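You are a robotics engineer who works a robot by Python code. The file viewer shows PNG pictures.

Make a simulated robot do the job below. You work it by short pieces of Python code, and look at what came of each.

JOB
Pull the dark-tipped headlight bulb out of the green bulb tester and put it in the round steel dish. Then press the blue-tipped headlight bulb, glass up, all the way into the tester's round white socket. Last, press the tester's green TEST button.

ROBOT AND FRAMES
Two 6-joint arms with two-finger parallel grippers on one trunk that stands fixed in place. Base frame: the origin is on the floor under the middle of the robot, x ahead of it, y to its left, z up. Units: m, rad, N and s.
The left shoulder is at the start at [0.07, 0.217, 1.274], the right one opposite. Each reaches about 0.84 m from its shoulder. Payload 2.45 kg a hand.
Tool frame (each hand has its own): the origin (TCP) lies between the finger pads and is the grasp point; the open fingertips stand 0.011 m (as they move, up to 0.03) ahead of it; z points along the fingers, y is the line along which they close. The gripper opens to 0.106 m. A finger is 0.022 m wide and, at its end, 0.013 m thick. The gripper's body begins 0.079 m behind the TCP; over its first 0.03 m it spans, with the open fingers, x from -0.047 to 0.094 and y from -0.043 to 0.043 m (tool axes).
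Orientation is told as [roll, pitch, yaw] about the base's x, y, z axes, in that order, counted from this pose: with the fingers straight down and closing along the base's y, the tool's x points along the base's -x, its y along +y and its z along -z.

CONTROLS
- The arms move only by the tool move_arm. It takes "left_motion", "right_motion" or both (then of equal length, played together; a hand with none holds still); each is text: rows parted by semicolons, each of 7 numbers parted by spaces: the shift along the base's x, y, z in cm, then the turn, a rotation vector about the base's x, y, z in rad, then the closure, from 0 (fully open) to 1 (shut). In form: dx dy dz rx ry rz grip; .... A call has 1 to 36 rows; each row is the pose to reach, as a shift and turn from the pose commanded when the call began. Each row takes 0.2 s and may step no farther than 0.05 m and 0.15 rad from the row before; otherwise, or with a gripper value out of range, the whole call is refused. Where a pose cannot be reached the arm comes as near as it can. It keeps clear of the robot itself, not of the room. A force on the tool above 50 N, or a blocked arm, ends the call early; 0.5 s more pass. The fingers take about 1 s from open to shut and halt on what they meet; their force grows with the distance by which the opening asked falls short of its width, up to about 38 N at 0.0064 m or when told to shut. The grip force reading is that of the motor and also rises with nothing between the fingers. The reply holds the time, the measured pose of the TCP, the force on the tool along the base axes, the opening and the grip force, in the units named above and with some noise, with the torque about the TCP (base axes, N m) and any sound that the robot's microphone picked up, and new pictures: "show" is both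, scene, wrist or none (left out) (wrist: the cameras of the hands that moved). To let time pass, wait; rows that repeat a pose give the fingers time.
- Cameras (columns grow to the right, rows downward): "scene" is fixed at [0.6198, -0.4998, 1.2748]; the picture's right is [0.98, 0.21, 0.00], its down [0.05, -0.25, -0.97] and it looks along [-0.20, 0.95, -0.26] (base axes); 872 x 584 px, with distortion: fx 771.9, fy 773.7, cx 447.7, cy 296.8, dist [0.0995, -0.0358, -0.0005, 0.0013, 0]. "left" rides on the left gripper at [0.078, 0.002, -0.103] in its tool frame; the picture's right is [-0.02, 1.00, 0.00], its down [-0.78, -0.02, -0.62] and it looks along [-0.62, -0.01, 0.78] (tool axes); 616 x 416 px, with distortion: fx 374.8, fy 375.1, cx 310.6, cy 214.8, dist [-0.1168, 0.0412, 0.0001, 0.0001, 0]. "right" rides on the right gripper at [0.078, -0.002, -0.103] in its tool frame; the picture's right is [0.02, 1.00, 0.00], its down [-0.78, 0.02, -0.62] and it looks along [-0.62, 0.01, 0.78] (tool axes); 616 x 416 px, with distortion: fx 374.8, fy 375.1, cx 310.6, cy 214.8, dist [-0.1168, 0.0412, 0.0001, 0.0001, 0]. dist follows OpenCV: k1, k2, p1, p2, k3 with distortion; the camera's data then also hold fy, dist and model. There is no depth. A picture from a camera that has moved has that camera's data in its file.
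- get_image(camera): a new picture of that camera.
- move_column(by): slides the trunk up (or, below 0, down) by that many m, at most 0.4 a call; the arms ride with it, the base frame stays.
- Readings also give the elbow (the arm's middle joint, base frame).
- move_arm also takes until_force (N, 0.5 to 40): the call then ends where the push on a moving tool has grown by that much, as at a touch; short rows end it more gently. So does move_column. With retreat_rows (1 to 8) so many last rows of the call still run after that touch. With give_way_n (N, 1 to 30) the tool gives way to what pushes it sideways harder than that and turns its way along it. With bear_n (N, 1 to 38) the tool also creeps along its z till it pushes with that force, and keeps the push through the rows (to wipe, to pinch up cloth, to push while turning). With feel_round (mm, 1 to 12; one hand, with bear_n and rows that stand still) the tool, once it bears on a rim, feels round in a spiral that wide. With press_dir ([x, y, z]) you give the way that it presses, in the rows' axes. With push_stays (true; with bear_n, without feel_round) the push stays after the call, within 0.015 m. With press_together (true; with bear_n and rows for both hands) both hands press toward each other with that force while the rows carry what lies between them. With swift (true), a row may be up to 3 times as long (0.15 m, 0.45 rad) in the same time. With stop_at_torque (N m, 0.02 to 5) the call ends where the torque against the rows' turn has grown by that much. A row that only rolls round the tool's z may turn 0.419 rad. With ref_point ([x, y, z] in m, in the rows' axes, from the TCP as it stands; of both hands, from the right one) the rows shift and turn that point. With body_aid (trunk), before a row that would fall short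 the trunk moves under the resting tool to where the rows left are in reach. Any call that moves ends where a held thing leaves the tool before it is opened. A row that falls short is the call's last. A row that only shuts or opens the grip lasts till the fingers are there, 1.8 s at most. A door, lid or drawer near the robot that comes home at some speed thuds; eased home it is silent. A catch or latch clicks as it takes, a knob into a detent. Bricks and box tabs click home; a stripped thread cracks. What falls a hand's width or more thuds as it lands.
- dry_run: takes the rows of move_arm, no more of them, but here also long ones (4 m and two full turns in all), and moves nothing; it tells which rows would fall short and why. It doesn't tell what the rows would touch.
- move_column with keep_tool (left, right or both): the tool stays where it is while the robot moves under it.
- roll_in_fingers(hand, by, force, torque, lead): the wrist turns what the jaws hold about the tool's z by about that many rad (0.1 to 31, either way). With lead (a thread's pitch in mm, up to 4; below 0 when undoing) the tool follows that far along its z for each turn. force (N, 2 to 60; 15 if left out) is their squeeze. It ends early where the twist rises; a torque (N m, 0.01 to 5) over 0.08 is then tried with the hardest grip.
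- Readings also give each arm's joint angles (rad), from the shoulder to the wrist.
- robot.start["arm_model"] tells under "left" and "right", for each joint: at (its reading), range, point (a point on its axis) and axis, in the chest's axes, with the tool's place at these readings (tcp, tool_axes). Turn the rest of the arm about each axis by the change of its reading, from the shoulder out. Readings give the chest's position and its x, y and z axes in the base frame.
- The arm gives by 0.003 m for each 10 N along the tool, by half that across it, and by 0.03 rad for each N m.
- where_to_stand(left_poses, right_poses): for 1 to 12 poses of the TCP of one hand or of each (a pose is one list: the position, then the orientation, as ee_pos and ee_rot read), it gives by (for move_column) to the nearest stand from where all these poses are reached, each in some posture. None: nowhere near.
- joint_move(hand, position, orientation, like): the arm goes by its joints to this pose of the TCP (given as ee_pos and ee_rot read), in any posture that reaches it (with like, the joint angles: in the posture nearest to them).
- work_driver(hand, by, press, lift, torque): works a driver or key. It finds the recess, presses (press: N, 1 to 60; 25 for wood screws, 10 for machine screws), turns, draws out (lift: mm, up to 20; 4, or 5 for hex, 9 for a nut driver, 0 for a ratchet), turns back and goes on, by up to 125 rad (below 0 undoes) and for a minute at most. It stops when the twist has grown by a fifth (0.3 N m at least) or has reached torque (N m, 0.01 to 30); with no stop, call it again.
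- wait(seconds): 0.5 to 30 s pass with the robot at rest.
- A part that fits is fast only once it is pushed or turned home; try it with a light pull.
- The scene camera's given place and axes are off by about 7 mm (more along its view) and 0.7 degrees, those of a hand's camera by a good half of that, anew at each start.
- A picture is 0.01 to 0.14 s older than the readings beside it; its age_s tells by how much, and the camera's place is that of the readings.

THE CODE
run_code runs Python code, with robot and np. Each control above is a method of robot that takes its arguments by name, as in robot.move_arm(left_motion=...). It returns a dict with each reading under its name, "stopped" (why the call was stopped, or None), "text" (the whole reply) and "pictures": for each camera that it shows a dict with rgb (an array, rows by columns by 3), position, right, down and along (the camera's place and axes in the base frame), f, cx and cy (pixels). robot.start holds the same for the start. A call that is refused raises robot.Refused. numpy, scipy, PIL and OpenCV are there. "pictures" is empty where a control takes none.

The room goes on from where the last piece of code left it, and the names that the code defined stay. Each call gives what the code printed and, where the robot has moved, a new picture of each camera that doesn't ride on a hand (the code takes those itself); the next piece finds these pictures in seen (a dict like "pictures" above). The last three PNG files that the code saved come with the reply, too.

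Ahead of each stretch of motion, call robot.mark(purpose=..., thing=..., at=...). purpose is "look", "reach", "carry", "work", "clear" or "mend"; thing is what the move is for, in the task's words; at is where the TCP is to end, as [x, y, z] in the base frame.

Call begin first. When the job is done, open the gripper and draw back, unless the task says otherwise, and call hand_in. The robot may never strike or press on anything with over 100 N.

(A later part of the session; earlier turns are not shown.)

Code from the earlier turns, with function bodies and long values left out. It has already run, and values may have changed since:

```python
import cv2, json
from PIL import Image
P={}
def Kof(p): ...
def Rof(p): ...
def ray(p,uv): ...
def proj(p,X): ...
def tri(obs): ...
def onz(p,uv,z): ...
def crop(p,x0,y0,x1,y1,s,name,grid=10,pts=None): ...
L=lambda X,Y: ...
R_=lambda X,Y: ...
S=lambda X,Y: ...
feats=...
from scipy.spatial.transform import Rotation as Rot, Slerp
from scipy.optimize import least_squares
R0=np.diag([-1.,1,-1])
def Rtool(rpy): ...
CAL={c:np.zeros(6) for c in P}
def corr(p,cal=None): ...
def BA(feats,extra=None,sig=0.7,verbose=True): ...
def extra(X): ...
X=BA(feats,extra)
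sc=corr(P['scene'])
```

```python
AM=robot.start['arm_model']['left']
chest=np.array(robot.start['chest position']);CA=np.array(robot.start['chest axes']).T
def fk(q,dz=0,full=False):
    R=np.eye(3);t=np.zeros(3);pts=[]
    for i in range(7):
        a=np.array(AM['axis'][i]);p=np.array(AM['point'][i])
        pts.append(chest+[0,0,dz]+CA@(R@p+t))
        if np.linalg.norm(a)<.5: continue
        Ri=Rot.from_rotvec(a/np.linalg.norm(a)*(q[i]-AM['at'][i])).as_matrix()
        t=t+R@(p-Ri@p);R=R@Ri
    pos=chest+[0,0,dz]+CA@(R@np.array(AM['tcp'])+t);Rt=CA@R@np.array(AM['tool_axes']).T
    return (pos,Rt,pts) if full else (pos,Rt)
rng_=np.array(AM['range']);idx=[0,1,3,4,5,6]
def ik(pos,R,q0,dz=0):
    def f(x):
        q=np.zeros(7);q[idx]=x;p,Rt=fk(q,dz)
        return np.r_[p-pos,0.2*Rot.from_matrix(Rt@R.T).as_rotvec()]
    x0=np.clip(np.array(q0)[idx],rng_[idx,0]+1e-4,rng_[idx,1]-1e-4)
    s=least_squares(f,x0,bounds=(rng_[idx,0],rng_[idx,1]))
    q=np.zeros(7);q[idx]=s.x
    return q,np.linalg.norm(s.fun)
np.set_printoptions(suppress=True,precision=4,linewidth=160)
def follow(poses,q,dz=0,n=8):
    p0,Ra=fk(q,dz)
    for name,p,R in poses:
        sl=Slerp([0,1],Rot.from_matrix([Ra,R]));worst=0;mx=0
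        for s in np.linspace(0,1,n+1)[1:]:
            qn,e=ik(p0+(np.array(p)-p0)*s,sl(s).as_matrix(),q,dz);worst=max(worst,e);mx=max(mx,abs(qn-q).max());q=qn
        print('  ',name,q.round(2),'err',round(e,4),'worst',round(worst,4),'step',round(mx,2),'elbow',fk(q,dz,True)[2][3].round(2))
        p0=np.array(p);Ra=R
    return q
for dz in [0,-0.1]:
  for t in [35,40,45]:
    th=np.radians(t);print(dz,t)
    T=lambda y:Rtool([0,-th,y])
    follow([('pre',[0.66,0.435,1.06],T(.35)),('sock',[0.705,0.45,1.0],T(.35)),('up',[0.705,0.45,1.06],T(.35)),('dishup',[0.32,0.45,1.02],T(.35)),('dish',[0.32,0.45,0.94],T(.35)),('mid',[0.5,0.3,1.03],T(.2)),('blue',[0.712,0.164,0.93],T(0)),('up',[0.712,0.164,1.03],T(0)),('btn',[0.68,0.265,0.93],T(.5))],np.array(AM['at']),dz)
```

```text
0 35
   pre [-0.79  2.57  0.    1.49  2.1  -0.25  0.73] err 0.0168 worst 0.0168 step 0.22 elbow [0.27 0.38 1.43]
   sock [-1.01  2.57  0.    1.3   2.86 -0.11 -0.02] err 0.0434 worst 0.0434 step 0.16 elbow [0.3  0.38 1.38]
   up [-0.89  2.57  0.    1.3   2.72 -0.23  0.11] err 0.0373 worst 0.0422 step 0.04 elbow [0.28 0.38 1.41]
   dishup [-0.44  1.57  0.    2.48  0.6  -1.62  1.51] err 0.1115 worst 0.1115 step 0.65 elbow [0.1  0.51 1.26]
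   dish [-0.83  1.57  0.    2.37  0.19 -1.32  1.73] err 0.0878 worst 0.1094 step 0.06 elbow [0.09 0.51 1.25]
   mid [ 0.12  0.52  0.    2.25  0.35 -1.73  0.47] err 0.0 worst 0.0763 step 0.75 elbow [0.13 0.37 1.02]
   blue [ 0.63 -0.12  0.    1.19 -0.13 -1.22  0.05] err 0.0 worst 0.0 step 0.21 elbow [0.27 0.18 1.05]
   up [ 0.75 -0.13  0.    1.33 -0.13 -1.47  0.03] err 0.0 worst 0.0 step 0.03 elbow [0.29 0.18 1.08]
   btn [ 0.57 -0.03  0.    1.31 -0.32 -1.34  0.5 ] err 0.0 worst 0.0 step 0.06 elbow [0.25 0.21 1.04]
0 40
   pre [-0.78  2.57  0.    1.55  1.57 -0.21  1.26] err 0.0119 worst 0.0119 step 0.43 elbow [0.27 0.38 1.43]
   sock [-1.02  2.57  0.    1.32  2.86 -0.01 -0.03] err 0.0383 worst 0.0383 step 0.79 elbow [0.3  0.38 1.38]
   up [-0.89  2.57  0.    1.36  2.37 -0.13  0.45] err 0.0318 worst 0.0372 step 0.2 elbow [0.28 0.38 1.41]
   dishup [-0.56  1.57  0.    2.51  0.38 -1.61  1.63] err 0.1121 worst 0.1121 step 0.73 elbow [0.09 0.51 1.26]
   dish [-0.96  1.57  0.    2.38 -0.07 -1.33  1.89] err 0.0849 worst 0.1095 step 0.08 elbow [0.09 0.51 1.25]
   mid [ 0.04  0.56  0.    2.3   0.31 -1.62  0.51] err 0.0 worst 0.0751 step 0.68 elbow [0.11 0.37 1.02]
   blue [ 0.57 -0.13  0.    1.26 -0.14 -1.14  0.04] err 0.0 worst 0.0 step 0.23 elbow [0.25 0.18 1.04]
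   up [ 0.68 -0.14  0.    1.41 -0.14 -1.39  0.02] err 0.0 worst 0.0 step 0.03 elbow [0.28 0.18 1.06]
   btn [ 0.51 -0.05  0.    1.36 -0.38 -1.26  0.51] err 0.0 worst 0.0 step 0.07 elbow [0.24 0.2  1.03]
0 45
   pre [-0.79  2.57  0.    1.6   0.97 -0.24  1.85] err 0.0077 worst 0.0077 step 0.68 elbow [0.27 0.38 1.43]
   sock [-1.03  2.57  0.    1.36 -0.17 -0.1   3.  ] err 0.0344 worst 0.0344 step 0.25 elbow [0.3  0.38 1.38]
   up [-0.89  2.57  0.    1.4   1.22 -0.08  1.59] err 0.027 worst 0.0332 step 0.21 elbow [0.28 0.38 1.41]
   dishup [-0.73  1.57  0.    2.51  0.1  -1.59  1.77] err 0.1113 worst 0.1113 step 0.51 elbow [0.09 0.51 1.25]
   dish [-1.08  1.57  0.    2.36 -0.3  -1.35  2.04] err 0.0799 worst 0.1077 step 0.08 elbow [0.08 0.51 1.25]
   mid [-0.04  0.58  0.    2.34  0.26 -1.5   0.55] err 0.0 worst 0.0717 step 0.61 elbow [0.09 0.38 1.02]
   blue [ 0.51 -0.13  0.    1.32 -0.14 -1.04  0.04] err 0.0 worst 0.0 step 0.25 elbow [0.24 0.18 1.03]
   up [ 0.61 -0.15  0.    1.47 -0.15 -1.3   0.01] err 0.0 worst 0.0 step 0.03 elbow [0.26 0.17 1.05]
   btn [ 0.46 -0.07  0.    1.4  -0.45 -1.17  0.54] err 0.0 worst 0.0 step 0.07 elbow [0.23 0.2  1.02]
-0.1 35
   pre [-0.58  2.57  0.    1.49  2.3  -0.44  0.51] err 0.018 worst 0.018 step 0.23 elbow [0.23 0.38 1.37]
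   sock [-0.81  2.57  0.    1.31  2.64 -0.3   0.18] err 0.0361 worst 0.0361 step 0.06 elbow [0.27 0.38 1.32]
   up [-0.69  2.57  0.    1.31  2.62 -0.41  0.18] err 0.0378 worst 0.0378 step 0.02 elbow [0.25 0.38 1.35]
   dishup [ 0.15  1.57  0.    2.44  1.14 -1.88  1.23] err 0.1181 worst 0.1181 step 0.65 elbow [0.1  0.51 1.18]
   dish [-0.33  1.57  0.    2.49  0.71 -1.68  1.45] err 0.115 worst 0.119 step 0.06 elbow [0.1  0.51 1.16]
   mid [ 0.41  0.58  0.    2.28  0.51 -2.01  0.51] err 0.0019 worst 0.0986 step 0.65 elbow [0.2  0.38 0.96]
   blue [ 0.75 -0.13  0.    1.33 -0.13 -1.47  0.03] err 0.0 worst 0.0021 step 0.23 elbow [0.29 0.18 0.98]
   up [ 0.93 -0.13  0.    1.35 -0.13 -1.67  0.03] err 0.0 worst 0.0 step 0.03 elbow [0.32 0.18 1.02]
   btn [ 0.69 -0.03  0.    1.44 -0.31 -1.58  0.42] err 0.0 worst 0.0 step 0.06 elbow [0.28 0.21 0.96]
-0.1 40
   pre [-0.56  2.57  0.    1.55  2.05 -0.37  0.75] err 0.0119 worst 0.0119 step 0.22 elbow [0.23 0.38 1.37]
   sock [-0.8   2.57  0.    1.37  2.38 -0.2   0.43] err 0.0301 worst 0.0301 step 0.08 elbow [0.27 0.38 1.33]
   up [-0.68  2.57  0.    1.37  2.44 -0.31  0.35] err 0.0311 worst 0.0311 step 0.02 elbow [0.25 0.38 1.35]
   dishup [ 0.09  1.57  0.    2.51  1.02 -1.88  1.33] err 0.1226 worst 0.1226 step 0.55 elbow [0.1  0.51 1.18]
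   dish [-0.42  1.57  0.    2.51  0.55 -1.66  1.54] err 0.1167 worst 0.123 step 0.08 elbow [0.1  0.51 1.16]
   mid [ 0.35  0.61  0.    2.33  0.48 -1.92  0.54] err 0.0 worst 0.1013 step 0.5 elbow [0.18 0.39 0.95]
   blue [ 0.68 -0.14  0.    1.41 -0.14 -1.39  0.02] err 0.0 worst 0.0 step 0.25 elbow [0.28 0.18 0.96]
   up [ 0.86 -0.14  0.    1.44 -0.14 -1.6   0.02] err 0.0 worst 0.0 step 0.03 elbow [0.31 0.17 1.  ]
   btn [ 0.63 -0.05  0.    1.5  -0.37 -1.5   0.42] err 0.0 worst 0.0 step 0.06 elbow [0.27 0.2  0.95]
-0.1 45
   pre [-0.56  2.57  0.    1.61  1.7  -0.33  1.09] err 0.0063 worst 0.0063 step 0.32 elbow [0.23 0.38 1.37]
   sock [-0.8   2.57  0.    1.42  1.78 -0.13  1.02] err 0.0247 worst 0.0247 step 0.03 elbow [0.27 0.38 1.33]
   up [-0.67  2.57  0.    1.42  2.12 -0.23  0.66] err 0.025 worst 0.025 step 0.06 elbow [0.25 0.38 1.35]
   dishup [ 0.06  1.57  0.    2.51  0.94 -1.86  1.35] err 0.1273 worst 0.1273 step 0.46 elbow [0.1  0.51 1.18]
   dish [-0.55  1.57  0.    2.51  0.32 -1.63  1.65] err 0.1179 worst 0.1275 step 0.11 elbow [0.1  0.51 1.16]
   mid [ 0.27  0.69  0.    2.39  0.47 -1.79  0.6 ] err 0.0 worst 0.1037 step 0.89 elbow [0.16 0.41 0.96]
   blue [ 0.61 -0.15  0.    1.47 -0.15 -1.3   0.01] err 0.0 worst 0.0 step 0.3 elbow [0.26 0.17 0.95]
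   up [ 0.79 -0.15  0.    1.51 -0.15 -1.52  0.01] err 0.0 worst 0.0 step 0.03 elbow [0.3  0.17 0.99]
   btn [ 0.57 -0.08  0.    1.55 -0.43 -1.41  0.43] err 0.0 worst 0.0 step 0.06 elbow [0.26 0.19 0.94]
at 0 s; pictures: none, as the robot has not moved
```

```python
qn=np.array([0.6,0.4,0,1.3,0,-1.2,0])
for dz in [0,0.05]:
  for t in [35,40]:
    th=np.radians(t);print(dz,t)
    T=lambda y:Rtool([0,-th,y])
    follow([('pre',[0.64,0.42,1.07],T(.45)),('sock',[0.705,0.45,1.0],T(.45)),('up',[0.705,0.45,1.06],T(.45)),('m',[0.5,0.45,1.04],T(.9)),('dishup',[0.33,0.44,1.0],T(1.45)),('dish',[0.33,0.44,0.94],T(1.45)),('dishup',[0.33,0.40,1.0],T(1.45)),('mid',[0.5,0.3,1.03],T(.7)),('blue',[0.712,0.164,0.93],T(0.1)),('up',[0.712,0.164,1.03],T(0.1)),('up',[0.705,0.45,1.06],T(.45)),('btn',[0.68,0.265,0.93],T(.78))],qn,dz)
th=np.radians(40)
q1,e=ik(np.array([0.62,0.41,1.08]),Rtool([0,-th,.45]),qn);print(q1,e)
qs=np.array(AM['at'])
for s in np.linspace(0,1,11):
    p,Rt,pts=fk(qs+(q1-qs)*s,0,True);print(round(s,1),p.round(3),'z',Rt[:,2].round(2),'x',Rt[:,0].round(2),'wrist',pts[5].round(2),'elb',pts[3].round(2))
```

```text
0 35
   pre [ 0.64  0.47  0.    1.56  0.22 -1.64  0.36] err 0.0 worst 0.0 step 0.06 elbow [0.25 0.35 1.08]
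   sock [ 0.79  0.39  0.    1.09  0.13 -1.31  0.26] err 0.0 worst 0.0 step 0.07 elbow [0.29 0.33 1.1 ]
   up [ 0.87  0.4   0.    1.14  0.13 -1.44  0.24] err 0.0 worst 0.0 step 0.02 elbow [0.3  0.33 1.12]
   m [ 0.21  0.82  0.    2.01  0.35 -1.81  1.04] err 0.0 worst 0.0 step 0.15 elbow [0.14 0.43 1.08]
   dishup [-0.38  1.57  0.    2.36  0.84 -1.76  2.31] err 0.012 worst 0.012 step 0.25 elbow [0.1  0.51 1.26]
   dish [-0.47  1.29  0.    2.3   0.55 -1.75  2.16] err 0.0 worst 0.0105 step 0.18 elbow [0.06 0.5  1.19]
   dishup [-0.28  1.2   0.    2.45  0.61 -2.01  2.12] err 0.0038 worst 0.0038 step 0.05 elbow [0.07 0.49 1.16]
   mid [ 0.22  0.02  0.    2.18 -0.38 -1.89  0.49] err 0.0 worst 0.0167 step 0.84 elbow [0.17 0.22 0.99]
   blue [ 0.64 -0.15  0.    1.18 -0.22 -1.22  0.16] err 0.0 worst 0.0 step 0.18 elbow [0.27 0.17 1.06]
   up [ 0.75 -0.16  0.    1.32 -0.22 -1.47  0.13] err 0.0 worst 0.0 step 0.03 elbow [0.29 0.17 1.08]
   up [ 0.87  0.4   0.    1.14  0.13 -1.44  0.24] err 0.0 worst 0.0 step 0.08 elbow [0.3  0.33 1.12]
   btn [ 0.65 -0.09  0.    1.18 -0.51 -1.4   0.8 ] err 0.0 worst 0.0 step 0.09 elbow [0.27 0.19 1.06]
0 40
   pre [ 0.57  0.48  0.    1.63  0.2  -1.56  0.39] err 0.0 worst 0.0 step 0.05 elbow [0.24 0.35 1.07]
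   sock [ 0.71  0.39  0.    1.18  0.12 -1.24  0.29] err 0.0 worst 0.0 step 0.07 elbow [0.27 0.33 1.08]
   up [ 0.79  0.41  0.    1.24  0.13 -1.38  0.27] err 0.0 worst 0.0 step 0.02 elbow [0.28 0.34 1.1 ]
   m [ 0.16  0.8   0.    2.06  0.24 -1.77  1.05] err 0.0 worst 0.0 step 0.14 elbow [0.13 0.43 1.07]
   dishup [-0.42  1.57  0.    2.39  0.75 -1.8   2.34] err 0.004 worst 0.004 step 0.33 elbow [0.1  0.51 1.26]
   dish [-0.4   0.95  0.    2.3   0.19 -1.91  1.89] err 0.0 worst 0.0024 step 0.2 elbow [0.03 0.46 1.1 ]
   dishup [-0.33  1.21  0.    2.48  0.52 -2.01  2.12] err 0.0129 worst 0.0129 step 0.07 elbow [0.06 0.5  1.17]
   mid [ 0.16 -0.05  0.    2.21 -0.48 -1.77  0.45] err 0.0 worst 0.019 step 0.92 elbow [0.15 0.2  0.99]
   blue [ 0.57 -0.16  0.    1.25 -0.24 -1.14  0.16] err 0.0 worst 0.0 step 0.17 elbow [0.25 0.17 1.04]
   up [ 0.68 -0.18  0.    1.39 -0.24 -1.39  0.12] err 0.0 worst 0.0 step 0.03 elbow [0.28 0.16 1.06]
   up [ 0.79  0.41  0.    1.24  0.13 -1.38  0.27] err 0.0 worst 0.0 step 0.08 elbow [0.28 0.34 1.1 ]
   btn [ 0.6  -0.11  0.    1.21 -0.6  -1.33  0.82] err 0.0 worst 0.0 step 0.1 elbow [0.26 0.18 1.05]
0.05 35
   pre [ 0.55  0.46  0.    1.54  0.2  -1.52  0.37] err 0.0 worst 0.0 step 0.05 elbow [0.23 0.35 1.11]
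   sock [ 0.74  0.37  0.    1.01  0.12 -1.19  0.27] err 0.0 worst 0.0 step 0.08 elbow [0.28 0.32 1.14]
   up [ 0.8   0.39  0.    1.1   0.13 -1.33  0.26] err 0.0 worst 0.0 step 0.02 elbow [0.29 0.33 1.15]
   m [ 0.12  0.75  0.    1.97  0.26 -1.7   1.04] err 0.0 worst 0.0 step 0.15 elbow [0.12 0.42 1.11]
   dishup [-0.54  1.57  0.    2.32  0.73 -1.61  2.36] err 0.0004 worst 0.0004 step 0.33 elbow [0.1  0.51 1.31]
   dish [-0.42  0.85  0.    2.2   0.17 -1.78  1.84] err 0.0 worst 0.0 step 0.24 elbow [0.02 0.44 1.13]
   dishup [-0.33  0.81  0.    2.37  0.18 -2.01  1.8 ] err 0.0039 worst 0.0039 step 0.06 elbow [0.03 0.43 1.12]
   mid [ 0.11  0.02  0.    2.12 -0.37 -1.74  0.55] err 0.0 worst 0.0035 step 0.31 elbow [0.13 0.22 1.03]
   blue [ 0.62 -0.14  0.    1.06 -0.22 -1.08  0.19] err 0.0 worst 0.0 step 0.2 elbow [0.27 0.18 1.1 ]
   up [ 0.68 -0.16  0.    1.27 -0.22 -1.35  0.14] err 0.0 worst 0.0 step 0.04 elbow [0.28 0.17 1.11]
   up [ 0.8   0.39  0.    1.1   0.13 -1.33  0.26] err 0.0 worst 0.0 step 0.07 elbow [0.29 0.33 1.15]
   btn [ 0.63 -0.08  0.    1.05 -0.52 -1.27  0.86] err 0.0 worst 0.0 step 0.09 elbow [0.27 0.19 1.1 ]
0.05 40
   pre [ 0.48  0.46  0.    1.6   0.18 -1.44  0.41] err 0.0 worst 0.0 step 0.05 elbow [0.22 0.35 1.1 ]
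   sock [ 0.67  0.37  0.    1.09  0.1  -1.12  0.3 ] err 0.0 worst 0.0 step 0.08 elbow [0.26 0.33 1.12]
   up [ 0.72  0.4   0.    1.19  0.12 -1.27  0.29] err 0.0 worst 0.0 step 0.02 elbow [0.27 0.33 1.14]
   m [ 0.07  0.72  0.    2.01  0.14 -1.65  1.05] err 0.0 worst 0.0 step 0.14 elbow [0.12 0.41 1.1 ]
   dishup [-0.4   1.03  0.    2.32  0.27 -1.92  1.95] err 0.0 worst 0.0 step 0.14 elbow [0.04 0.47 1.17]
   dish [-0.4   0.68  0.    2.19 -0.07 -1.81  1.71] err 0.0 worst 0.0 step 0.06 elbow [0.01 0.4  1.1 ]
   dishup [-0.31  0.5   0.    2.36 -0.26 -2.01  1.49] err 0.0041 worst 0.0041 step 0.07 elbow [0.02 0.36 1.07]
   mid [ 0.06 -0.05  0.    2.15 -0.47 -1.62  0.52] err 0.0 worst 0.0 step 0.19 elbow [0.12 0.2  1.03]
   blue [ 0.56 -0.14  0.    1.12 -0.25 -1.    0.19] err 0.0 worst 0.0 step 0.19 elbow [0.25 0.17 1.09]
   up [ 0.62 -0.17  0.    1.34 -0.24 -1.27  0.14] err 0.0 worst 0.0 step 0.04 elbow [0.26 0.17 1.1 ]
   up [ 0.72  0.4   0.    1.19  0.12 -1.27  0.29] err 0.0 worst 0.0 step 0.08 elbow [0.27 0.33 1.14]
   btn [ 0.58 -0.11  0.    1.09 -0.62 -1.21  0.9 ] err 0.0 worst 0.0 step 0.1 elbow [0.26 0.19 1.09]
[ 0.53    0.5075  0.      1.7399  0.2212 -1.6232  0.4243] 1.7293016096139411e-09
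0.0 [0.39  0.487 1.228] z [ 0.  0. -1.] x [-1. -0. -0.] wrist [0.39 0.49 1.45] elb [0.08 0.5  1.37]
0.1 [0.41  0.501 1.201] z [ 0.07  0.03 -1.  ] x [-1.   -0.03 -0.07] wrist [0.4  0.49 1.42] elb [0.08 0.51 1.33]
0.2 [0.432 0.51  1.175] z [ 0.13  0.06 -0.99] x [-0.99 -0.06 -0.14] wrist [0.4  0.5  1.39] elb [0.1  0.51 1.29]
0.3 [0.456 0.514 1.151] z [ 0.2   0.09 -0.98] x [-0.97 -0.09 -0.21] wrist [0.41 0.49 1.36] elb [0.11 0.51 1.25]
0.4 [0.481 0.512 1.13 ] z [ 0.26  0.11 -0.96] x [-0.95 -0.12 -0.28] wrist [0.42 0.49 1.34] elb [0.12 0.51 1.22]
0.5 [0.506 0.505 1.111] z [ 0.33  0.14 -0.93] x [-0.93 -0.15 -0.35] wrist [0.44 0.47 1.31] elb [0.14 0.49 1.18]
0.6 [0.532 0.494 1.096] z [ 0.39  0.17 -0.91] x [-0.89 -0.19 -0.41] wrist [0.45 0.46 1.29] elb [0.16 0.48 1.15]
0.7 [0.556 0.478 1.086] z [ 0.44  0.19 -0.88] x [-0.85 -0.22 -0.48] wrist [0.46 0.44 1.28] elb [0.18 0.45 1.12]
0.8 [0.58  0.458 1.079] z [ 0.49  0.22 -0.84] x [-0.8  -0.26 -0.54] wrist [0.47 0.41 1.26] elb [0.19 0.43 1.1 ]
0.9 [0.601 0.435 1.077] z [ 0.54  0.25 -0.8 ] x [-0.75 -0.3  -0.59] wrist [0.48 0.38 1.25] elb [0.21 0.4  1.08]
1.0 [0.62 0.41 1.08] z [ 0.58  0.28 -0.77] x [-0.69 -0.33 -0.64] wrist [0.49 0.35 1.25] elb [0.23 0.36 1.06]
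at 0 s; pictures: none, as the robot has not moved
```

```python
sc=corr(P['scene']);zt=0.875
for n,uv in dict(batt_fl=(251,303),batt_fr=(297,337),batt_br=(389,320),clamp=(329,346),edge1=(330,392),edge2=(530,578),redfoot=(822,541),blk_batt=(215,283),bluebase=(717,535)).items(): print(n,onz(sc,uv,zt).round(3))
b=onz(sc,(297,337),zt);o,d=ray(sc,(295,229));print('batt top',o+d*np.linalg.norm((b-o)[:2])/np.linalg.norm(d[:2]))
# dish circle fit
rim=[(300+a/7-.5,310+b/7-.5) for a,b in [(178,365),(963,340),(570,492),(570,214),(300,462),(850,438),(850,243),(300,268)]]
rimL=[(180+a/7-.5,b/7-.5) for a,b in [(490,152),(300,112),(140,15),(700,118),(850,15)]]
def f(x):
    pts=[onz(sc,uv,x[2]) for uv in rim]+[onz(corr(P['left']),uv,x[2]) for uv in rimL]
    return [np.linalg.norm(p[:2]-x[:2])-x[3] for p in pts]
s=least_squares(f,[.32,.45,.905,.07]);print('dish',s.x,s.fun.round(4))
for dz in [0,0.06,0.1]:
  for t in [45]:
    th=np.radians(t);print(dz,t)
    T=lambda y:Rtool([0,-th,y])
    follow([('pre',[0.64,0.42,1.07],T(.45)),('sock',[0.705,0.45,1.0],T(.45)),('up',[0.705,0.45,1.06],T(.45)),('m',[0.5,0.45,1.04],T(.9)),('dishup',[0.33,0.44,0.99],T(1.35)),('dish',[0.33,0.44,0.935],T(1.35)),('dishup',[0.33,0.41,0.99],T(1.35)),('mid',[0.5,0.3,1.0],T(.7)),('blue',[0.712,0.164,0.93],T(0.1)),('up',[0.712,0.164,1.03],T(0.1)),('up',[0.705,0.45,1.06],T(.45)),('btn',[0.68,0.265,0.93],T(.78))],qn,dz)
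```

```text
batt_fl [-0.04   0.788  0.875]
batt_fr [0.124 0.615 0.875]
batt_br [0.245 0.732 0.875]
clamp [0.191 0.582 0.875]
edge1 [0.26  0.405 0.875]
edge2 [0.564 0.062 0.875]
redfoot [0.808 0.172 0.875]
blk_batt [-0.181  0.914  0.875]
bluebase [0.721 0.161 0.875]
batt top [0.131  0.6176 1.0518]
dish [0.3215 0.4368 0.9151 0.075 ] [-0.0011  0.0007  0.0024  0.0026  0.      0.001   0.0026 -0.002  -0.002  -0.0009  0.0005 -0.0016 -0.0021]
0 45
   pre [ 0.51  0.49  0.    1.69  0.17 -1.48  0.42] err 0.0 worst 0.0 step 0.06 elbow [0.22 0.36 1.06]
   sock [ 0.64  0.4   0.    1.25  0.09 -1.16  0.33] err 0.0 worst 0.0 step 0.07 elbow [0.26 0.33 1.07]
   up [ 0.72  0.42  0.    1.31  0.11 -1.3   0.3 ] err 0.0 worst 0.0 step 0.02 elbow [0.27 0.34 1.09]
   m [ 0.11  0.77  0.    2.09  0.13 -1.72  1.05] err 0.0 worst 0.0 step 0.13 elbow [0.12 0.42 1.06]
   dishup [-0.52  1.57  0.    2.43  0.58 -1.78  2.32] err 0.0011 worst 0.0011 step 0.29 elbow [0.1  0.51 1.26]
   dish [-0.46  0.84  0.    2.32 -0.04 -1.85  1.74] err 0.0 worst 0.0 step 0.17 elbow [0.01 0.44 1.08]
   dishup [-0.4   1.    0.    2.48  0.15 -2.01  1.84] err 0.0084 worst 0.0084 step 0.15 elbow [0.03 0.47 1.11]
   mid [ 0.04 -0.12  0.    2.2  -0.57 -1.55  0.47] err 0.0 worst 0.0 step 0.57 elbow [0.11 0.18 0.98]
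   blue [ 0.51 -0.17  0.    1.3  -0.27 -1.04  0.16] err 0.0 worst 0.0 step 0.15 elbow [0.24 0.17 1.03]
   up [ 0.62 -0.19  0.    1.46 -0.27 -1.3   0.11] err 0.0 worst 0.0 step 0.03 elbow [0.26 0.16 1.05]
   up [ 0.72  0.42  0.    1.31  0.11 -1.3   0.3 ] err 0.0 worst 0.0 step 0.08 elbow [0.27 0.34 1.09]
   btn [ 0.56 -0.14  0.    1.24 -0.7  -1.26  0.85] err 0.0 worst 0.0 step 0.11 elbow [0.25 0.18 1.04]
0.06 45
   pre [ 0.41  0.47  0.    1.64  0.13 -1.33  0.44] err 0.0 worst 0.0 step 0.06 elbow [0.2  0.35 1.1 ]
   sock [ 0.6   0.37  0.    1.14  0.06 -1.01  0.34] err 0.0 worst 0.0 step 0.08 elbow [0.25 0.32 1.12]
   up [ 0.64  0.4   0.    1.25  0.09 -1.16  0.33] err 0.0 worst 0.0 step 0.02 elbow [0.26 0.33 1.13]
   m [ 0.01  0.66  0.    2.02  0.   -1.58  1.05] err 0.0 worst 0.0 step 0.13 elbow [0.1 0.4 1.1]
   dishup [-0.46  0.81  0.    2.31 -0.07 -1.84  1.72] err 0.0 worst 0.0 step 0.09 elbow [0.01 0.43 1.14]
   dish [-0.46  0.56  0.    2.17 -0.29 -1.67  1.58] err 0.0 worst 0.0 step 0.04 elbow [-0.02  0.37  1.09]
   dishup [-0.4   0.47  0.    2.33 -0.37 -1.85  1.44] err 0.0 worst 0.0 step 0.03 elbow [-0.01  0.35  1.08]
   mid [-0.06 -0.1   0.    2.1  -0.56 -1.38  0.58] err 0.0 worst 0.0 step 0.17 elbow [0.08 0.19 1.04]
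   blue [ 0.5  -0.15  0.    1.14 -0.28 -0.87  0.21] err 0.0 worst 0.0 step 0.17 elbow [0.24 0.17 1.09]
   up [ 0.55 -0.18  0.    1.38 -0.27 -1.15  0.14] err 0.0 worst 0.0 step 0.04 elbow [0.25 0.16 1.1 ]
   up [ 0.64  0.4   0.    1.25  0.09 -1.16  0.33] err 0.0 worst 0.0 step 0.08 elbow [0.26 0.33 1.13]
   btn [ 0.54 -0.13  0.    1.07 -0.73 -1.12  0.97] err 0.0 worst 0.0 step 0.11 elbow [0.25 0.18 1.1 ]
0.1 45
   pre [ 0.36  0.44  0.    1.59  0.1  -1.23  0.45] err 0.0 worst 0.0 step 0.06 elbow [0.19 0.34 1.13]
   sock [ 0.59  0.35  0.    1.03  0.04 -0.9   0.35] err 0.0 worst 0.0 step 0.09 elbow [0.25 0.32 1.16]
   up [ 0.61  0.38  0.    1.18  0.08 -1.06  0.34] err 0.0 worst 0.0 step 0.02 elbow [0.25 0.33 1.16]
   m [-0.03  0.59  0.    1.95 -0.08 -1.47  1.05] err 0.0 worst 0.0 step 0.13 elbow [0.09 0.38 1.12]
   dishup [-0.46  0.61  0.    2.21 -0.25 -1.72  1.61] err 0.0 worst 0.0 step 0.07 elbow [-0.01  0.39  1.14]
   dish [-0.45  0.44  0.    2.06 -0.39 -1.55  1.56] err 0.0 worst 0.0 step 0.03 elbow [-0.02  0.34  1.12]
   dishup [-0.43  0.36  0.    2.23 -0.46 -1.71  1.43] err 0.0 worst 0.0 step 0.02 elbow [-0.02  0.32  1.11]
   mid [-0.1  -0.08  0.    2.01 -0.56 -1.27  0.65] err 0.0 worst 0.0 step 0.13 elbow [0.07 0.19 1.08]
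   blue [ 0.51 -0.14  0.    1.   -0.3  -0.74  0.26] err 0.0 worst 0.0 step 0.19 elbow [0.24 0.18 1.13]
   up [ 0.51 -0.17  0.    1.3  -0.27 -1.04  0.16] err 0.0 worst 0.0 step 0.05 elbow [0.24 0.17 1.13]
   up [ 0.61  0.38  0.    1.18  0.08 -1.06  0.34] err 0.0 worst 0.0 step 0.07 elbow [0.25 0.33 1.16]
   btn [ 0.56 -0.12  0.    0.92 -0.77 -1.02  1.07] err 0.0 worst 0.0 step 0.12 elbow [0.25 0.18 1.14]
at 0 s; pictures: none, as the robot has not moved
```

```python
TH=np.radians(45);YS=0.45
T=lambda y,t=TH:Rtool([0,-t,y])
fw=lambda y:np.array([np.cos(y),np.sin(y),0.]);lf=lambda y:np.array([-np.sin(y),np.cos(y),0.]);UP=np.array([0,0,1.])
sock=np.array([0.7128,0.4536,0.973])
g=sock-0.012*fw(YS)+0.033*UP
pre=g-0.075*fw(YS)+0.035*UP
robot.mark(purpose='reach',thing='dark-tipped headlight bulb',at=g.tolist())
r=robot.move_column(by=0.08);print(r['text'])
q1,e=ik(pre,T(YS),qn,0.08);print(q1,e)
r=robot.joint_move(hand='left',position=pre.tolist(),orientation=[0,-TH,YS],like=q1.tolist());print(r['text'])
def snap(c='left'):
    r=robot.get_image(camera=c);p=r['pictures'][c];p['cam']=c
    if 'left_ee_pos' in r: p['tcp']=np.array(r['left_ee_pos']);p['Rt']=Rtool(r['left_ee_rot']);p['w']=r['left_gripper_width']
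    return p
A1=snap();S1=snap('scene');print(A1.keys())
Image.fromarray(A1['rgb']).resize((1232,832),Image.LANCZOS).save('l.png')
```

```text
time_s: 1.5
left_ee_pos: [0.3947, 0.4899, 1.3033]
left_ee_rot: [-0.002, 0.002, 0.001]
left_ft_force: [-0.1, -0.1, -0.1]
left_ft_torque: [0.03, 0.03, 0.02]
left_gripper_width: 0.106
left_grip_force: 0.0
left_joint angles: [0.251, 1.883, 0.0, 1.707, 1.911, -1.777, 0.134]
left_elbow: [0.076, 0.5013, 1.4492]
right_ee_pos: [0.6065, 0.0277, 1.3486]
right_ee_rot: [-0.001, 0.001, -0.001]
right_ft_force: [-0.6, 0.4, -0.4]
right_ft_torque: [0.0, -0.03, 0.03]
right_gripper_width: 0.1061
right_grip_force: 0.0
right_joint angles: [1.848, -0.401, 0.0, 0.19, 0.119, -2.014, 0.438]
right_elbow: [0.326, -0.1004, 1.4556]
trunk travel left (down, up): [-0.826, 0.114]
chest position: [0.0042, 0.0035, 1.3516]
chest axes: [[1.0, 0.0, -0.0031], [0.0, 1.0, -0.0024], [0.0031, 0.0024, 1.0]]
[ 0.3264  0.4309  0.      1.6044  0.0914 -1.2182  0.4639] 6.119971452472204e-15
time_s: 5.2
left_ee_pos: [0.6345, 0.4159, 1.0412]
left_ee_rot: [-0.003, -0.783, 0.454]
left_ft_force: [0.4, -0.9, -0.7]
left_ft_torque: [0.02, -0.02, 0.02]
left_gripper_width: 0.106
left_grip_force: 0.1
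left_joint angles: [0.314, 0.436, 0.0, 1.628, 0.094, -1.227, 0.475]
left_elbow: [0.179, 0.3438, 1.106]
right_ee_pos: [0.6071, 0.0284, 1.3495]
right_ee_rot: [-0.001, 0.002, -0.001]
right_ft_force: [-0.4, 0.7, -1.2]
right_ft_torque: [0.0, 0.03, 0.01]
right_gripper_width: 0.1061
right_grip_force: 0.1
right_joint angles: [1.848, -0.403, 0.0, 0.19, 0.117, -2.014, 0.44]
right_elbow: [0.3239, -0.0996, 1.459]
trunk travel left (down, up): [-0.826, 0.114]
chest position: [0.0043, 0.0019, 1.3536]
chest axes: [[1.0, 0.0, -0.0036], [0.0, 1.0, -0.0015], [0.0036, 0.0015, 1.0]]
dict_keys(['position', 'right', 'down', 'along', 'f', 'cx', 'cy', 'fy', 'dist', 'model', 'age_s', 'rgb', 'cam'])
at 5 s; pictures: scene, l.png
```

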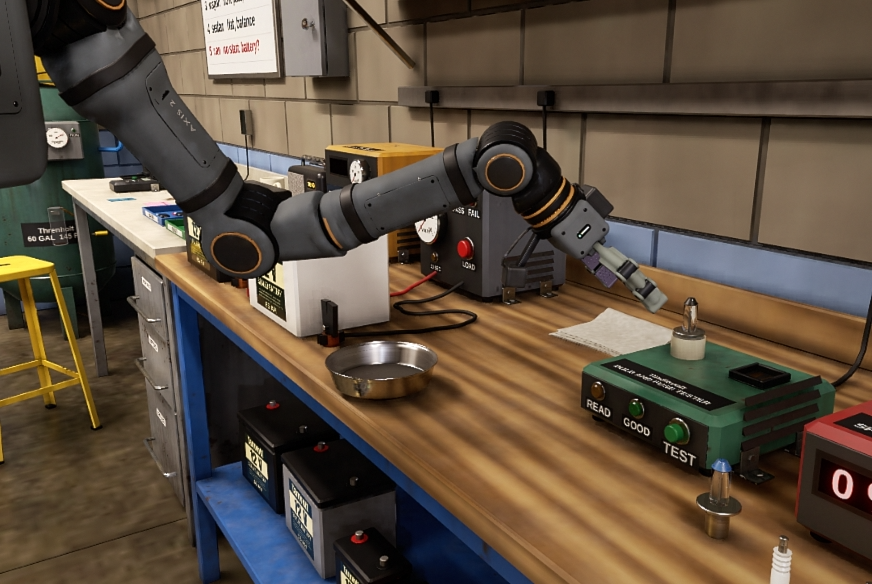

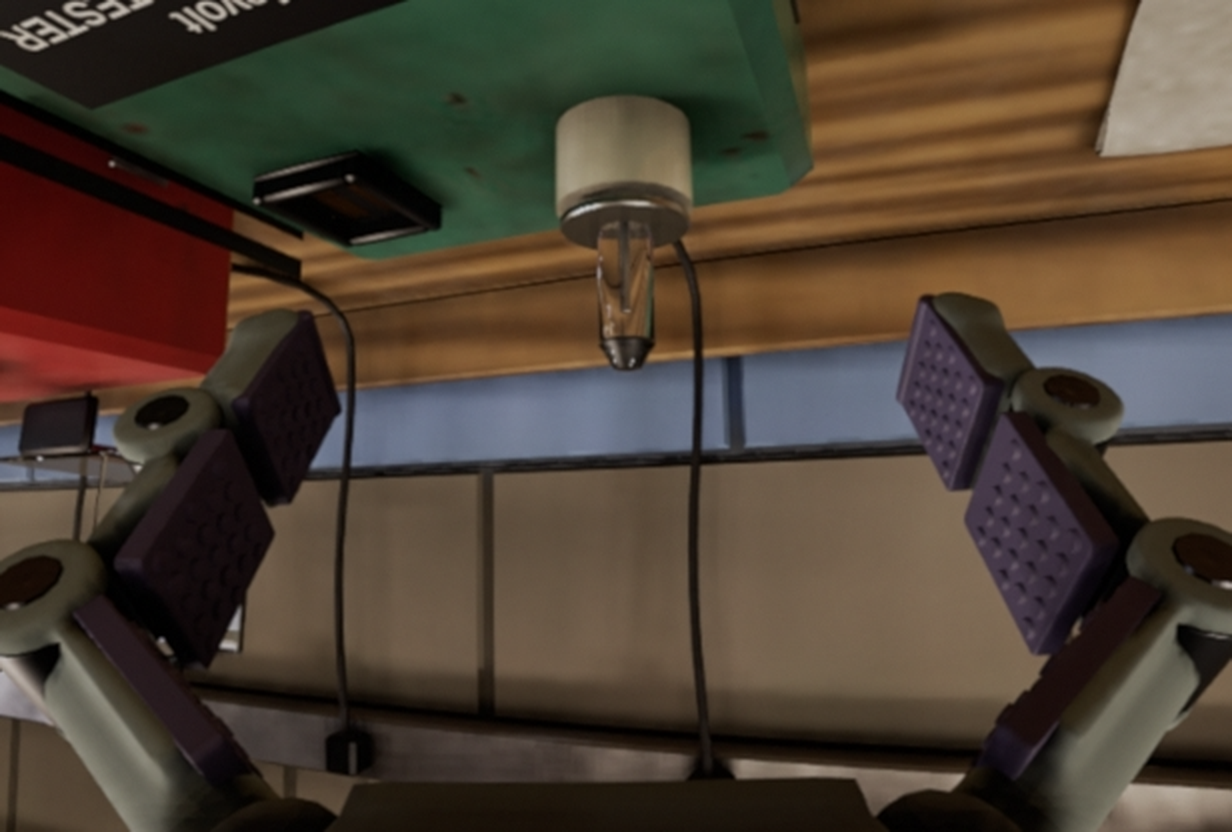

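```python
last=r
def tool_of(r): return np.array(r['left_ee_pos']),Rtool(r['left_ee_rot'])
p_,R_t=tool_of(r)
camT=R_t.T@(A1['position']-p_);camR=Rof(A1)@R_t
print(camT,camR)
p0_,R0_=tool_of(robot.start);print(R0_.T@(P['left']['position']-p0_),Rof(P['left'])@R0_)
crop(A1,200,30,400,200,6,'l.png')
crop(S1,560,220,730,370,7,'s.png')
a=cv2.resize(A1['rgb'][130:270,90:190],None,fx=6,fy=6,interpolation=cv2.INTER_CUBIC);b=cv2.resize(A1['rgb'][130:270,430:530],None,fx=6,fy=6,interpolation=cv2.INTER_CUBIC)
Image.fromarray((255*(np.hstack([a,b])/255.)**0.6).astype(np.uint8)).save('f.png')
```

```text
[ 0.0784  0.0023 -0.1038] [[-0.0213  0.9998  0.0017]
 [-0.7834 -0.0156 -0.6212]
 [-0.621  -0.0146  0.7836]]
[ 0.0786  0.0008 -0.1042] [[-0.0206  0.9998 -0.0006]
 [-0.783  -0.0164 -0.6218]
 [-0.6218 -0.0123  0.7832]]
at 5 s; pictures: l.png, s.png, f.png
```

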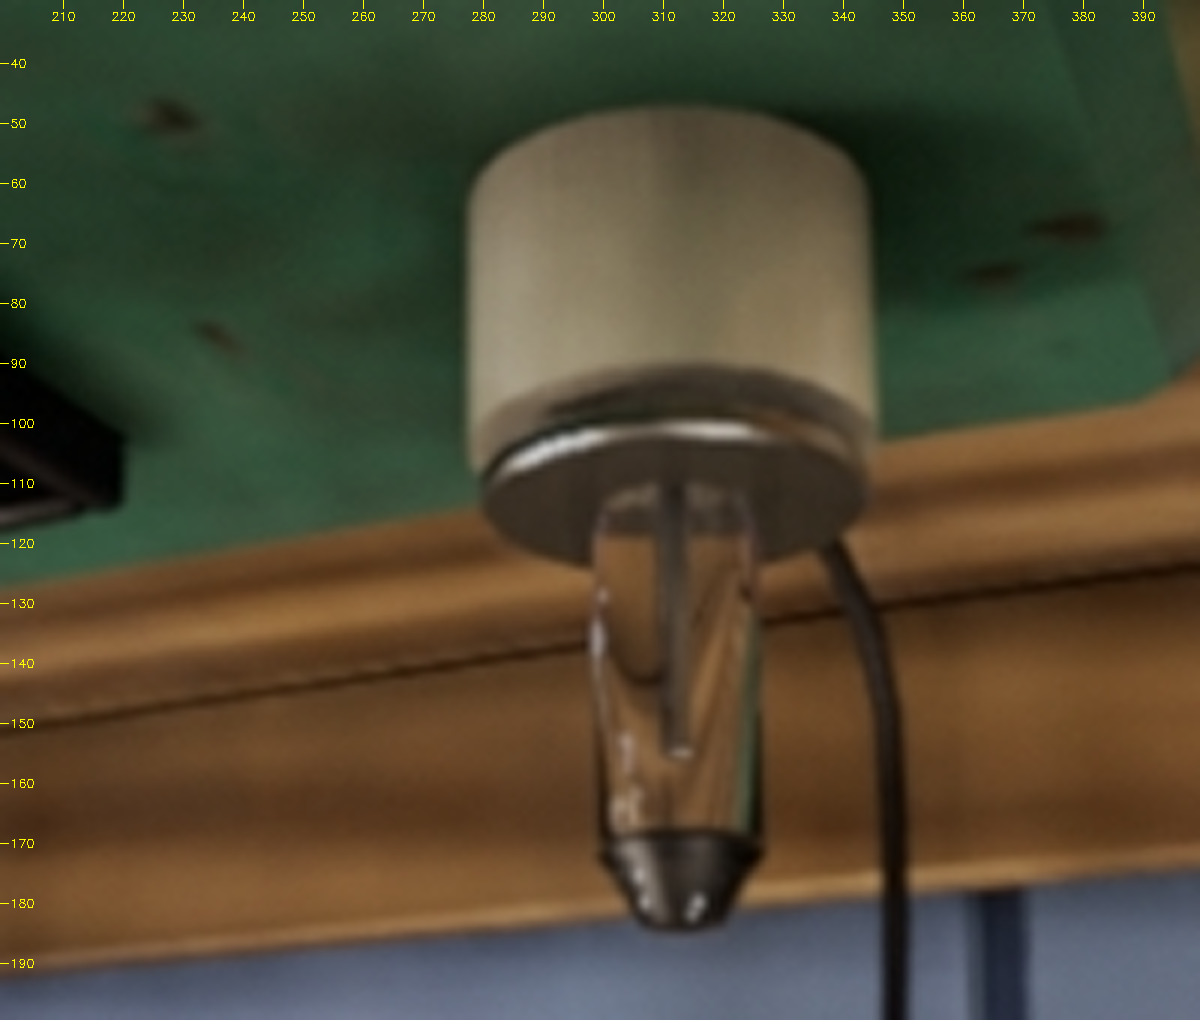

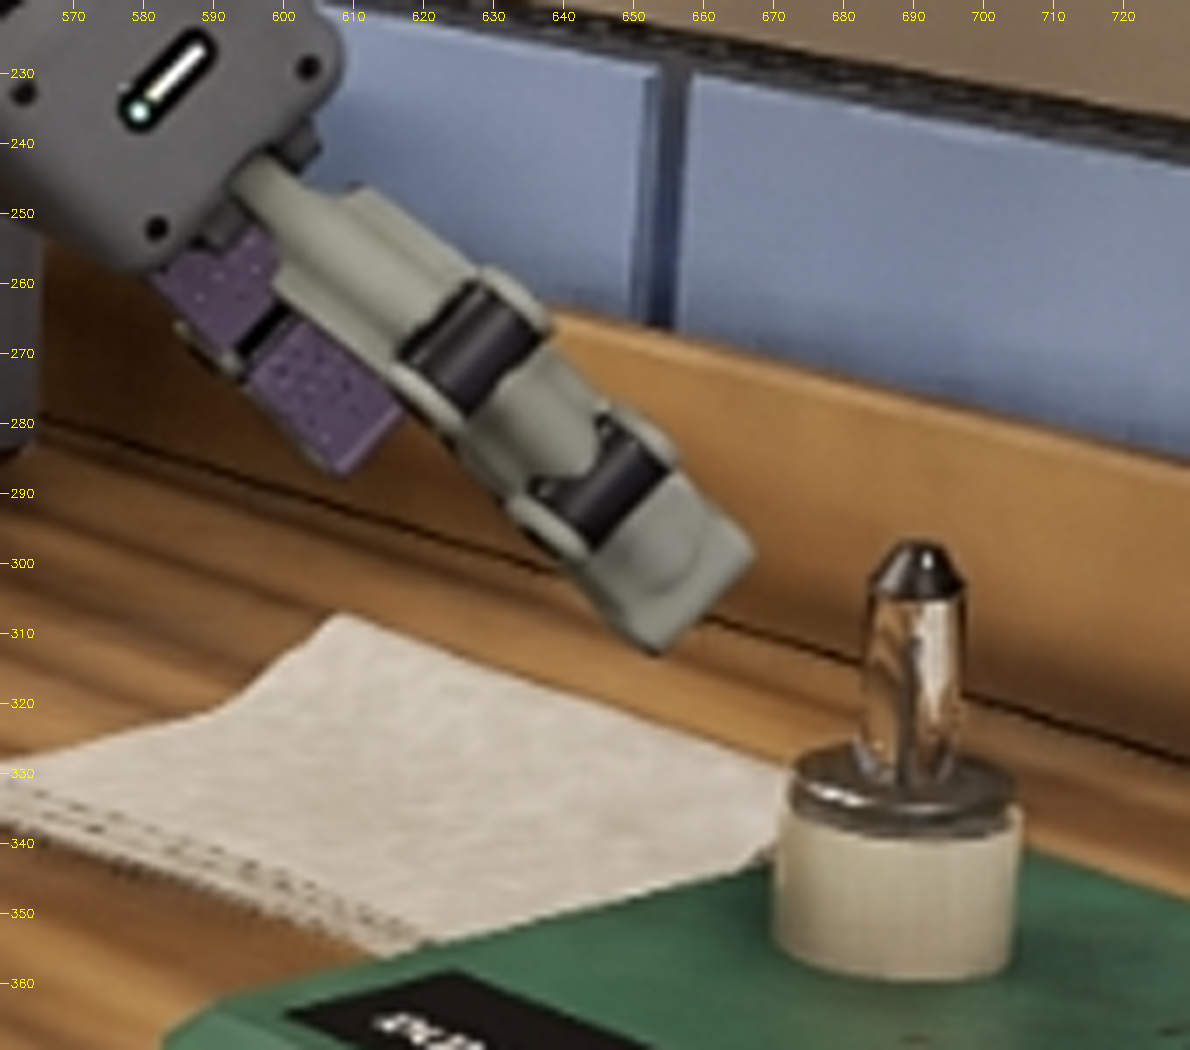

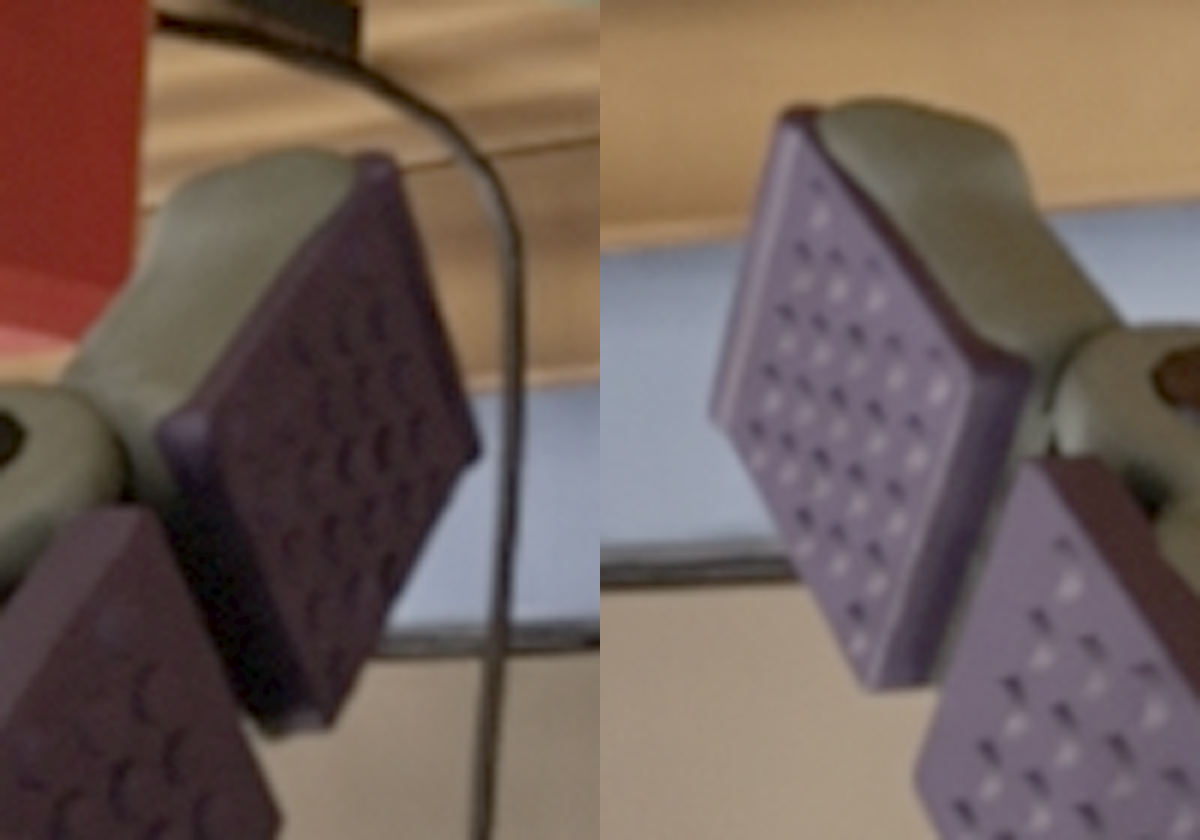

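```python
camT=np.array([0.0785,0.0016,-0.104]);camR=Rot.from_matrix((camR+Rof(P['left'])@R0_)/2).as_matrix()
def toolpose(p):
    Rt=Rof(p).T@camR; Rt=Rot.from_matrix(Rt).as_matrix(); return p['position']-Rt@camT,Rt
C=lambda p,x0,y0,s:(lambda X,Y:(p,np.array([x0+X/s-.5,y0+Y/s-.5])))
a1=C(A1,200,30,6);s1=C(S1,560,220,7);fl=C(A1,90,130,6);fr=C(A1,330,130,6)
feats['spot1'].append(a1(168,117));feats['spot2'].append(a1(218,338))
feats['darkflange']=[L(832,703),s1(903,782),a1(676,500)]
feats['darktip']=[L(824,838),s1(919,548),a1(680,921)]
feats['labBR'].append((A1,np.array([92/2-.5,108/2-.5])))
feats['spot3']=[L(323,749),R_(715,789),(A1,np.array([135/2-.5,129/2-.5]))]
feats['spot4']=[L(992,566),a1(1072,227)]
def BA2(feats,extra,pads,sig=0.7,verbose=True):
    names=list(feats);cams=['scene','left','right']
    x0=np.concatenate([np.zeros(18),[0.011,0.011,-0.015,0.053]]+[tri(feats[k])[0] for k in names])
    pri=np.array([.004]*3+[.008]*3+([.0025]*3+[.005]*3)*2)
    def f(x):
        cal={c:x[6*i:6*i+6] for i,c in enumerate(cams)}
        X={k:x[22+3*i:25+3*i] for i,k in enumerate(names)}
        a,z1,z2,hw=x[18:22]
        r=[x[:18]/pri,[(a-.011)/.0007,(z1-.011)/.001,(hw-.053)/.0005]];cache={}
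        def cc(p):
            if id(p) not in cache: cache[id(p)]=corr(p,cal)
            return cache[id(p)]
        for k in names:
            for p,uv in feats[k]: r.append((proj(cc(p),X[k])[0]-uv)/sig)
        r.append(np.array(extra(X)))
        for (tp,Rt),sx,sy,tip,(p,uv) in pads:
            r.append((proj(cc(p),tp+Rt@[sx*a,sy*hw,z1 if tip else z2])[0]-uv)/1.0)
        return np.concatenate(r)
    s=least_squares(f,x0,x_scale=0.001,loss='soft_l1',f_scale=2)
    for i,c in enumerate(cams): CAL[c]=s.x[6*i:6*i+6]
    X={k:s.x[22+3*i:25+3*i] for i,k in enumerate(names)}
    sd=np.sqrt(np.diag(np.linalg.inv(s.jac.T@s.jac)))
    if verbose:
        for c in cams: print(c,CAL[c].round(4))
        print('pad',s.x[18:22],s.fun[-2*len(pads):].round(1))
        for i,k in enumerate(names): print(k,X[k].round(4),(sd[22+3*i:25+3*i]*1e3).round(1),[np.round(proj(corr(p),X[k])[0]-uv,1).tolist() for p,uv in feats[k]])
    return X
tp1=toolpose(A1)
pads=[(tp1,1,-1,1,fl(392,155)),(tp1,-1,-1,1,fl(484,455)),(tp1,1,-1,0,fl(208,425)),(tp1,-1,-1,0,fl(333,727)),
(tp1,1,1,1,fr(783,108)),(tp1,-1,1,1,fr(707,420)),(tp1,1,1,0,fr(972,368)),(tp1,-1,1,0,fr(868,692)),(tp1,1,1,1,s1(342,479)),(tp1,1,-1,1,s1(652,657))]
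def extra(X):
    z=[X[k][2] for k in ['labFR','labBR','labFL','labBL','spot1','spot2','spot3','spot4']]
    r=list((np.array(z)-np.mean(z))/0.0004)
    r+=list((X['darktip']-X['darkflange'])[:2]/0.0007)+list((X['bluetip']-X['blueflange'])[:2]/0.0007)
    r.append((X['good'][2]-X['read'][2])/0.001)
    return r
X=BA2(feats,extra,pads)
d=(X['darkflange']-corr(A1)['position'])@corr(A1)['along'];print('depth',d,'flange',65/374.8*d,'glass',28/374.8*d,'socket',68/374.8*d)
```

```text
scene [-0.0005  0.0008  0.0054  0.0087  0.011  -0.0047]
left [ 0.0007  0.004   0.0028 -0.0011 -0.0029 -0.0058]
right [ 0.0009 -0.0028 -0.0056 -0.0012 -0.0099  0.0084]
pad [ 0.0109  0.0111 -0.0159  0.0543] [-0.9 -0.4 -1.  -1.2  0.8 -0.6  1.2  1.8  1.1  0.1  1.7 -1.6 -1.1  0.7 -1.6  0.9  0.9  0.2 -1.5 -1.6]
labFR [0.7166 0.2813 0.9495] [1.3 1.1 0.9] [[-0.1, -0.2], [0.1, 0.0], [0.1, 0.0]]
labBR [0.7454 0.3099 0.9495] [1.3 0.9 0.8] [[0.2, 0.1], [0.1, 0.1], [-0.1, 0.1], [-0.1, 0.1]]
labFL [0.6043 0.3931 0.9496] [1.1 1.1 0.9] [[0.2, 0.0], [-0.1, 0.5]]
labBL [0.633  0.4218 0.9496] [1.2 1.1 0.9] [[0.1, -0.2], [0.1, 0.3]]
spot1 [0.7072 0.4036 0.9495] [1.2 0.7 0.9] [[-0.0, -0.0], [-0.0, -0.2], [-0.0, 0.2], [0.0, 0.2]]
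spot2 [0.749  0.4187 0.9494] [1.3 0.8 0.9] [[-0.0, -0.0], [0.0, 0.0], [0.0, -0.5], [-0.1, -0.1]]
darktip [0.7066 0.4534 1.0205] [1.2 0.7 0.7] [[-0.2, 1.4], [-0.1, 0.5], [0.3, -0.1]]
darkflange [0.7067 0.4536 0.979 ] [1.2 0.8 0.8] [[-0.1, 0.1], [-0.2, -0.1], [-0.1, -0.1]]
bluetip [0.715  0.1677 0.9519] [1.4 1.5 1.4] [[0.4, -0.3], [0.4, 0.0]]
blueflange [0.7152 0.168  0.91  ] [1.4 1.6 1.6] [[-0.4, 0.1], [-0.3, -0.1]]
btn [0.6799 0.2727 0.925 ] [1.3 1.2 1.2] [[-0.1, -0.7], [-0.0, 0.1], [0.3, -0.3]]
good [0.6444 0.3209 0.928 ] [1.2 1.1 1.1] [[0.1, -0.3], [-0.2, -0.3], [0.4, -0.2]]
read [0.6023 0.3639 0.9277] [1.1 1.1 1.2] [[0.1, 0.5], [-0.1, -0.8], [0.4, -0.2]]
screw [0.7684 0.2848 0.8828] [1.7 2.  1.8] [[0.0, 1.9], [-0.8, 0.3]]
spot3 [0.7543 0.3191 0.9495] [1.5 0.9 0.9] [[0.2, 0.2], [0.3, 0.1], [-0.2, -0.0]]
spot4 [0.6917 0.4913 0.9495] [1.3 1.  0.9] [[0.0, -0.4], [-0.1, 0.2]]
depth 0.21547852701822512 flange 0.03736954177210414 glass 0.016097648763367937 socket 0.039094289853893564
at 5 s; pictures: none, as the robot has not moved
```

```python
from scipy.interpolate import PchipInterpolator
CMD={'p':pre.copy(),'R':T(YS),'g':0.}
def gw(w): return float(np.clip(1-w/0.106,0,1))
def plan(wps,v=0.035,w=0.11,n=None,hold=0,ease=0.75):
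    # wps: list of (pos,R,closure); smooth curve from the commanded pose
    ps=np.array([CMD['p']]+[np.array(a[0],float) for a in wps])
    rv=np.array([np.zeros(3)]+[Rot.from_matrix(a[1]@CMD['R'].T).as_rotvec() for a in wps])
    gs=np.array([CMD['g']]+[a[2] for a in wps])
    seg=np.maximum(np.maximum(np.linalg.norm(np.diff(ps,axis=0),axis=1)/v,np.linalg.norm(np.diff(rv,axis=0),axis=1)/w),1e-3)
    s=np.r_[0,np.cumsum(seg)]
    F=PchipInterpolator(s,np.c_[ps-ps[0],rv,gs])
    n=n or max(2,int(np.ceil(s[-1]*1.25))+1)
    tt=np.linspace(0,1,401);vel=np.clip(np.minimum(tt,1-tt)/0.22,0,1)*ease+(1-ease);u=np.r_[0,np.cumsum((vel[1:]+vel[:-1])/2)];u/=u[-1]
    rows=F(np.interp(np.arange(1,n+1)/n,tt,u)*s[-1])
    rows[:,6]=np.clip(rows[:,6],0,1)
    return np.vstack([rows]+[rows[-1:]]*hold)
def txt(rows): return '; '.join(' '.join(f'{x:.4f}' for x in np.r_[r[:3]*100,r[3:]]) for r in rows)
def brief(r):
    print('stopped:',r['stopped']);print('\n'.join(l for l in r['text'].split('\n') if not l.startswith(('right_','chest axes'))))
def run(rows,**kw):
    global last
    r=robot.move_arm(left_motion=txt(rows),**kw);last=r
    if r['stopped']:
        CMD['p'],CMD['R']=tool_of(r);CMD['g']=rows[-1,6]
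    else:
        CMD['p']=CMD['p']+rows[-1,:3];CMD['R']=Rot.from_rotvec(rows[-1,3:6]).as_matrix()@CMD['R'];CMD['g']=rows[-1,6]
    brief(r);return r
sock=np.array([0.7067,0.4535,0.979])
g=sock-0.011*fw(YS)+0.032*UP
robot.mark(purpose='reach',thing='dark-tipped headlight bulb',at=g.tolist())
rows=plan([(g,T(YS),gw(0.032))],n=7);print(rows.round(4))
r=run(rows)
A2=snap();S2=snap('scene')
crop(A2,200,40,430,290,5,'l.png');crop(S2,620,230,740,370,8,'s.png')
```

```text
[[ 0.0053  0.0028 -0.0025  0.      0.      0.      0.0589]
 [ 0.0152  0.008  -0.0073  0.      0.      0.      0.1699]
 [ 0.0258  0.0137 -0.0124  0.      0.      0.      0.2893]
 [ 0.0365  0.0193 -0.0176  0.      0.      0.      0.4088]
 [ 0.0472  0.0249 -0.0227  0.      0.      0.      0.5282]
 [ 0.0571  0.0302 -0.0275  0.      0.      0.      0.6392]
 [ 0.0623  0.033  -0.03    0.      0.      0.      0.6981]]
stopped: None
time_s: 7.0
left_ee_pos: [0.6973, 0.4494, 1.0105]
left_ee_rot: [0.004, -0.785, 0.448]
left_ft_force: [0.0, -0.1, 0.1]
left_ft_torque: [-0.02, 0.01, -0.02]
left_gripper_width: 0.0314
left_grip_force: 0.1
left_joint angles: [0.539, 0.379, 0.0, 1.206, 0.068, -1.021, 0.365]
left_elbow: [0.2373, 0.3272, 1.1317]
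left joints allow a turn about the tool's z of: [3.316, -2.618]
trunk travel left (down, up): [-0.826, 0.114]
chest position: [0.0058, 0.0017, 1.3533]
at 7 s; pictures: scene, l.png, s.png
```

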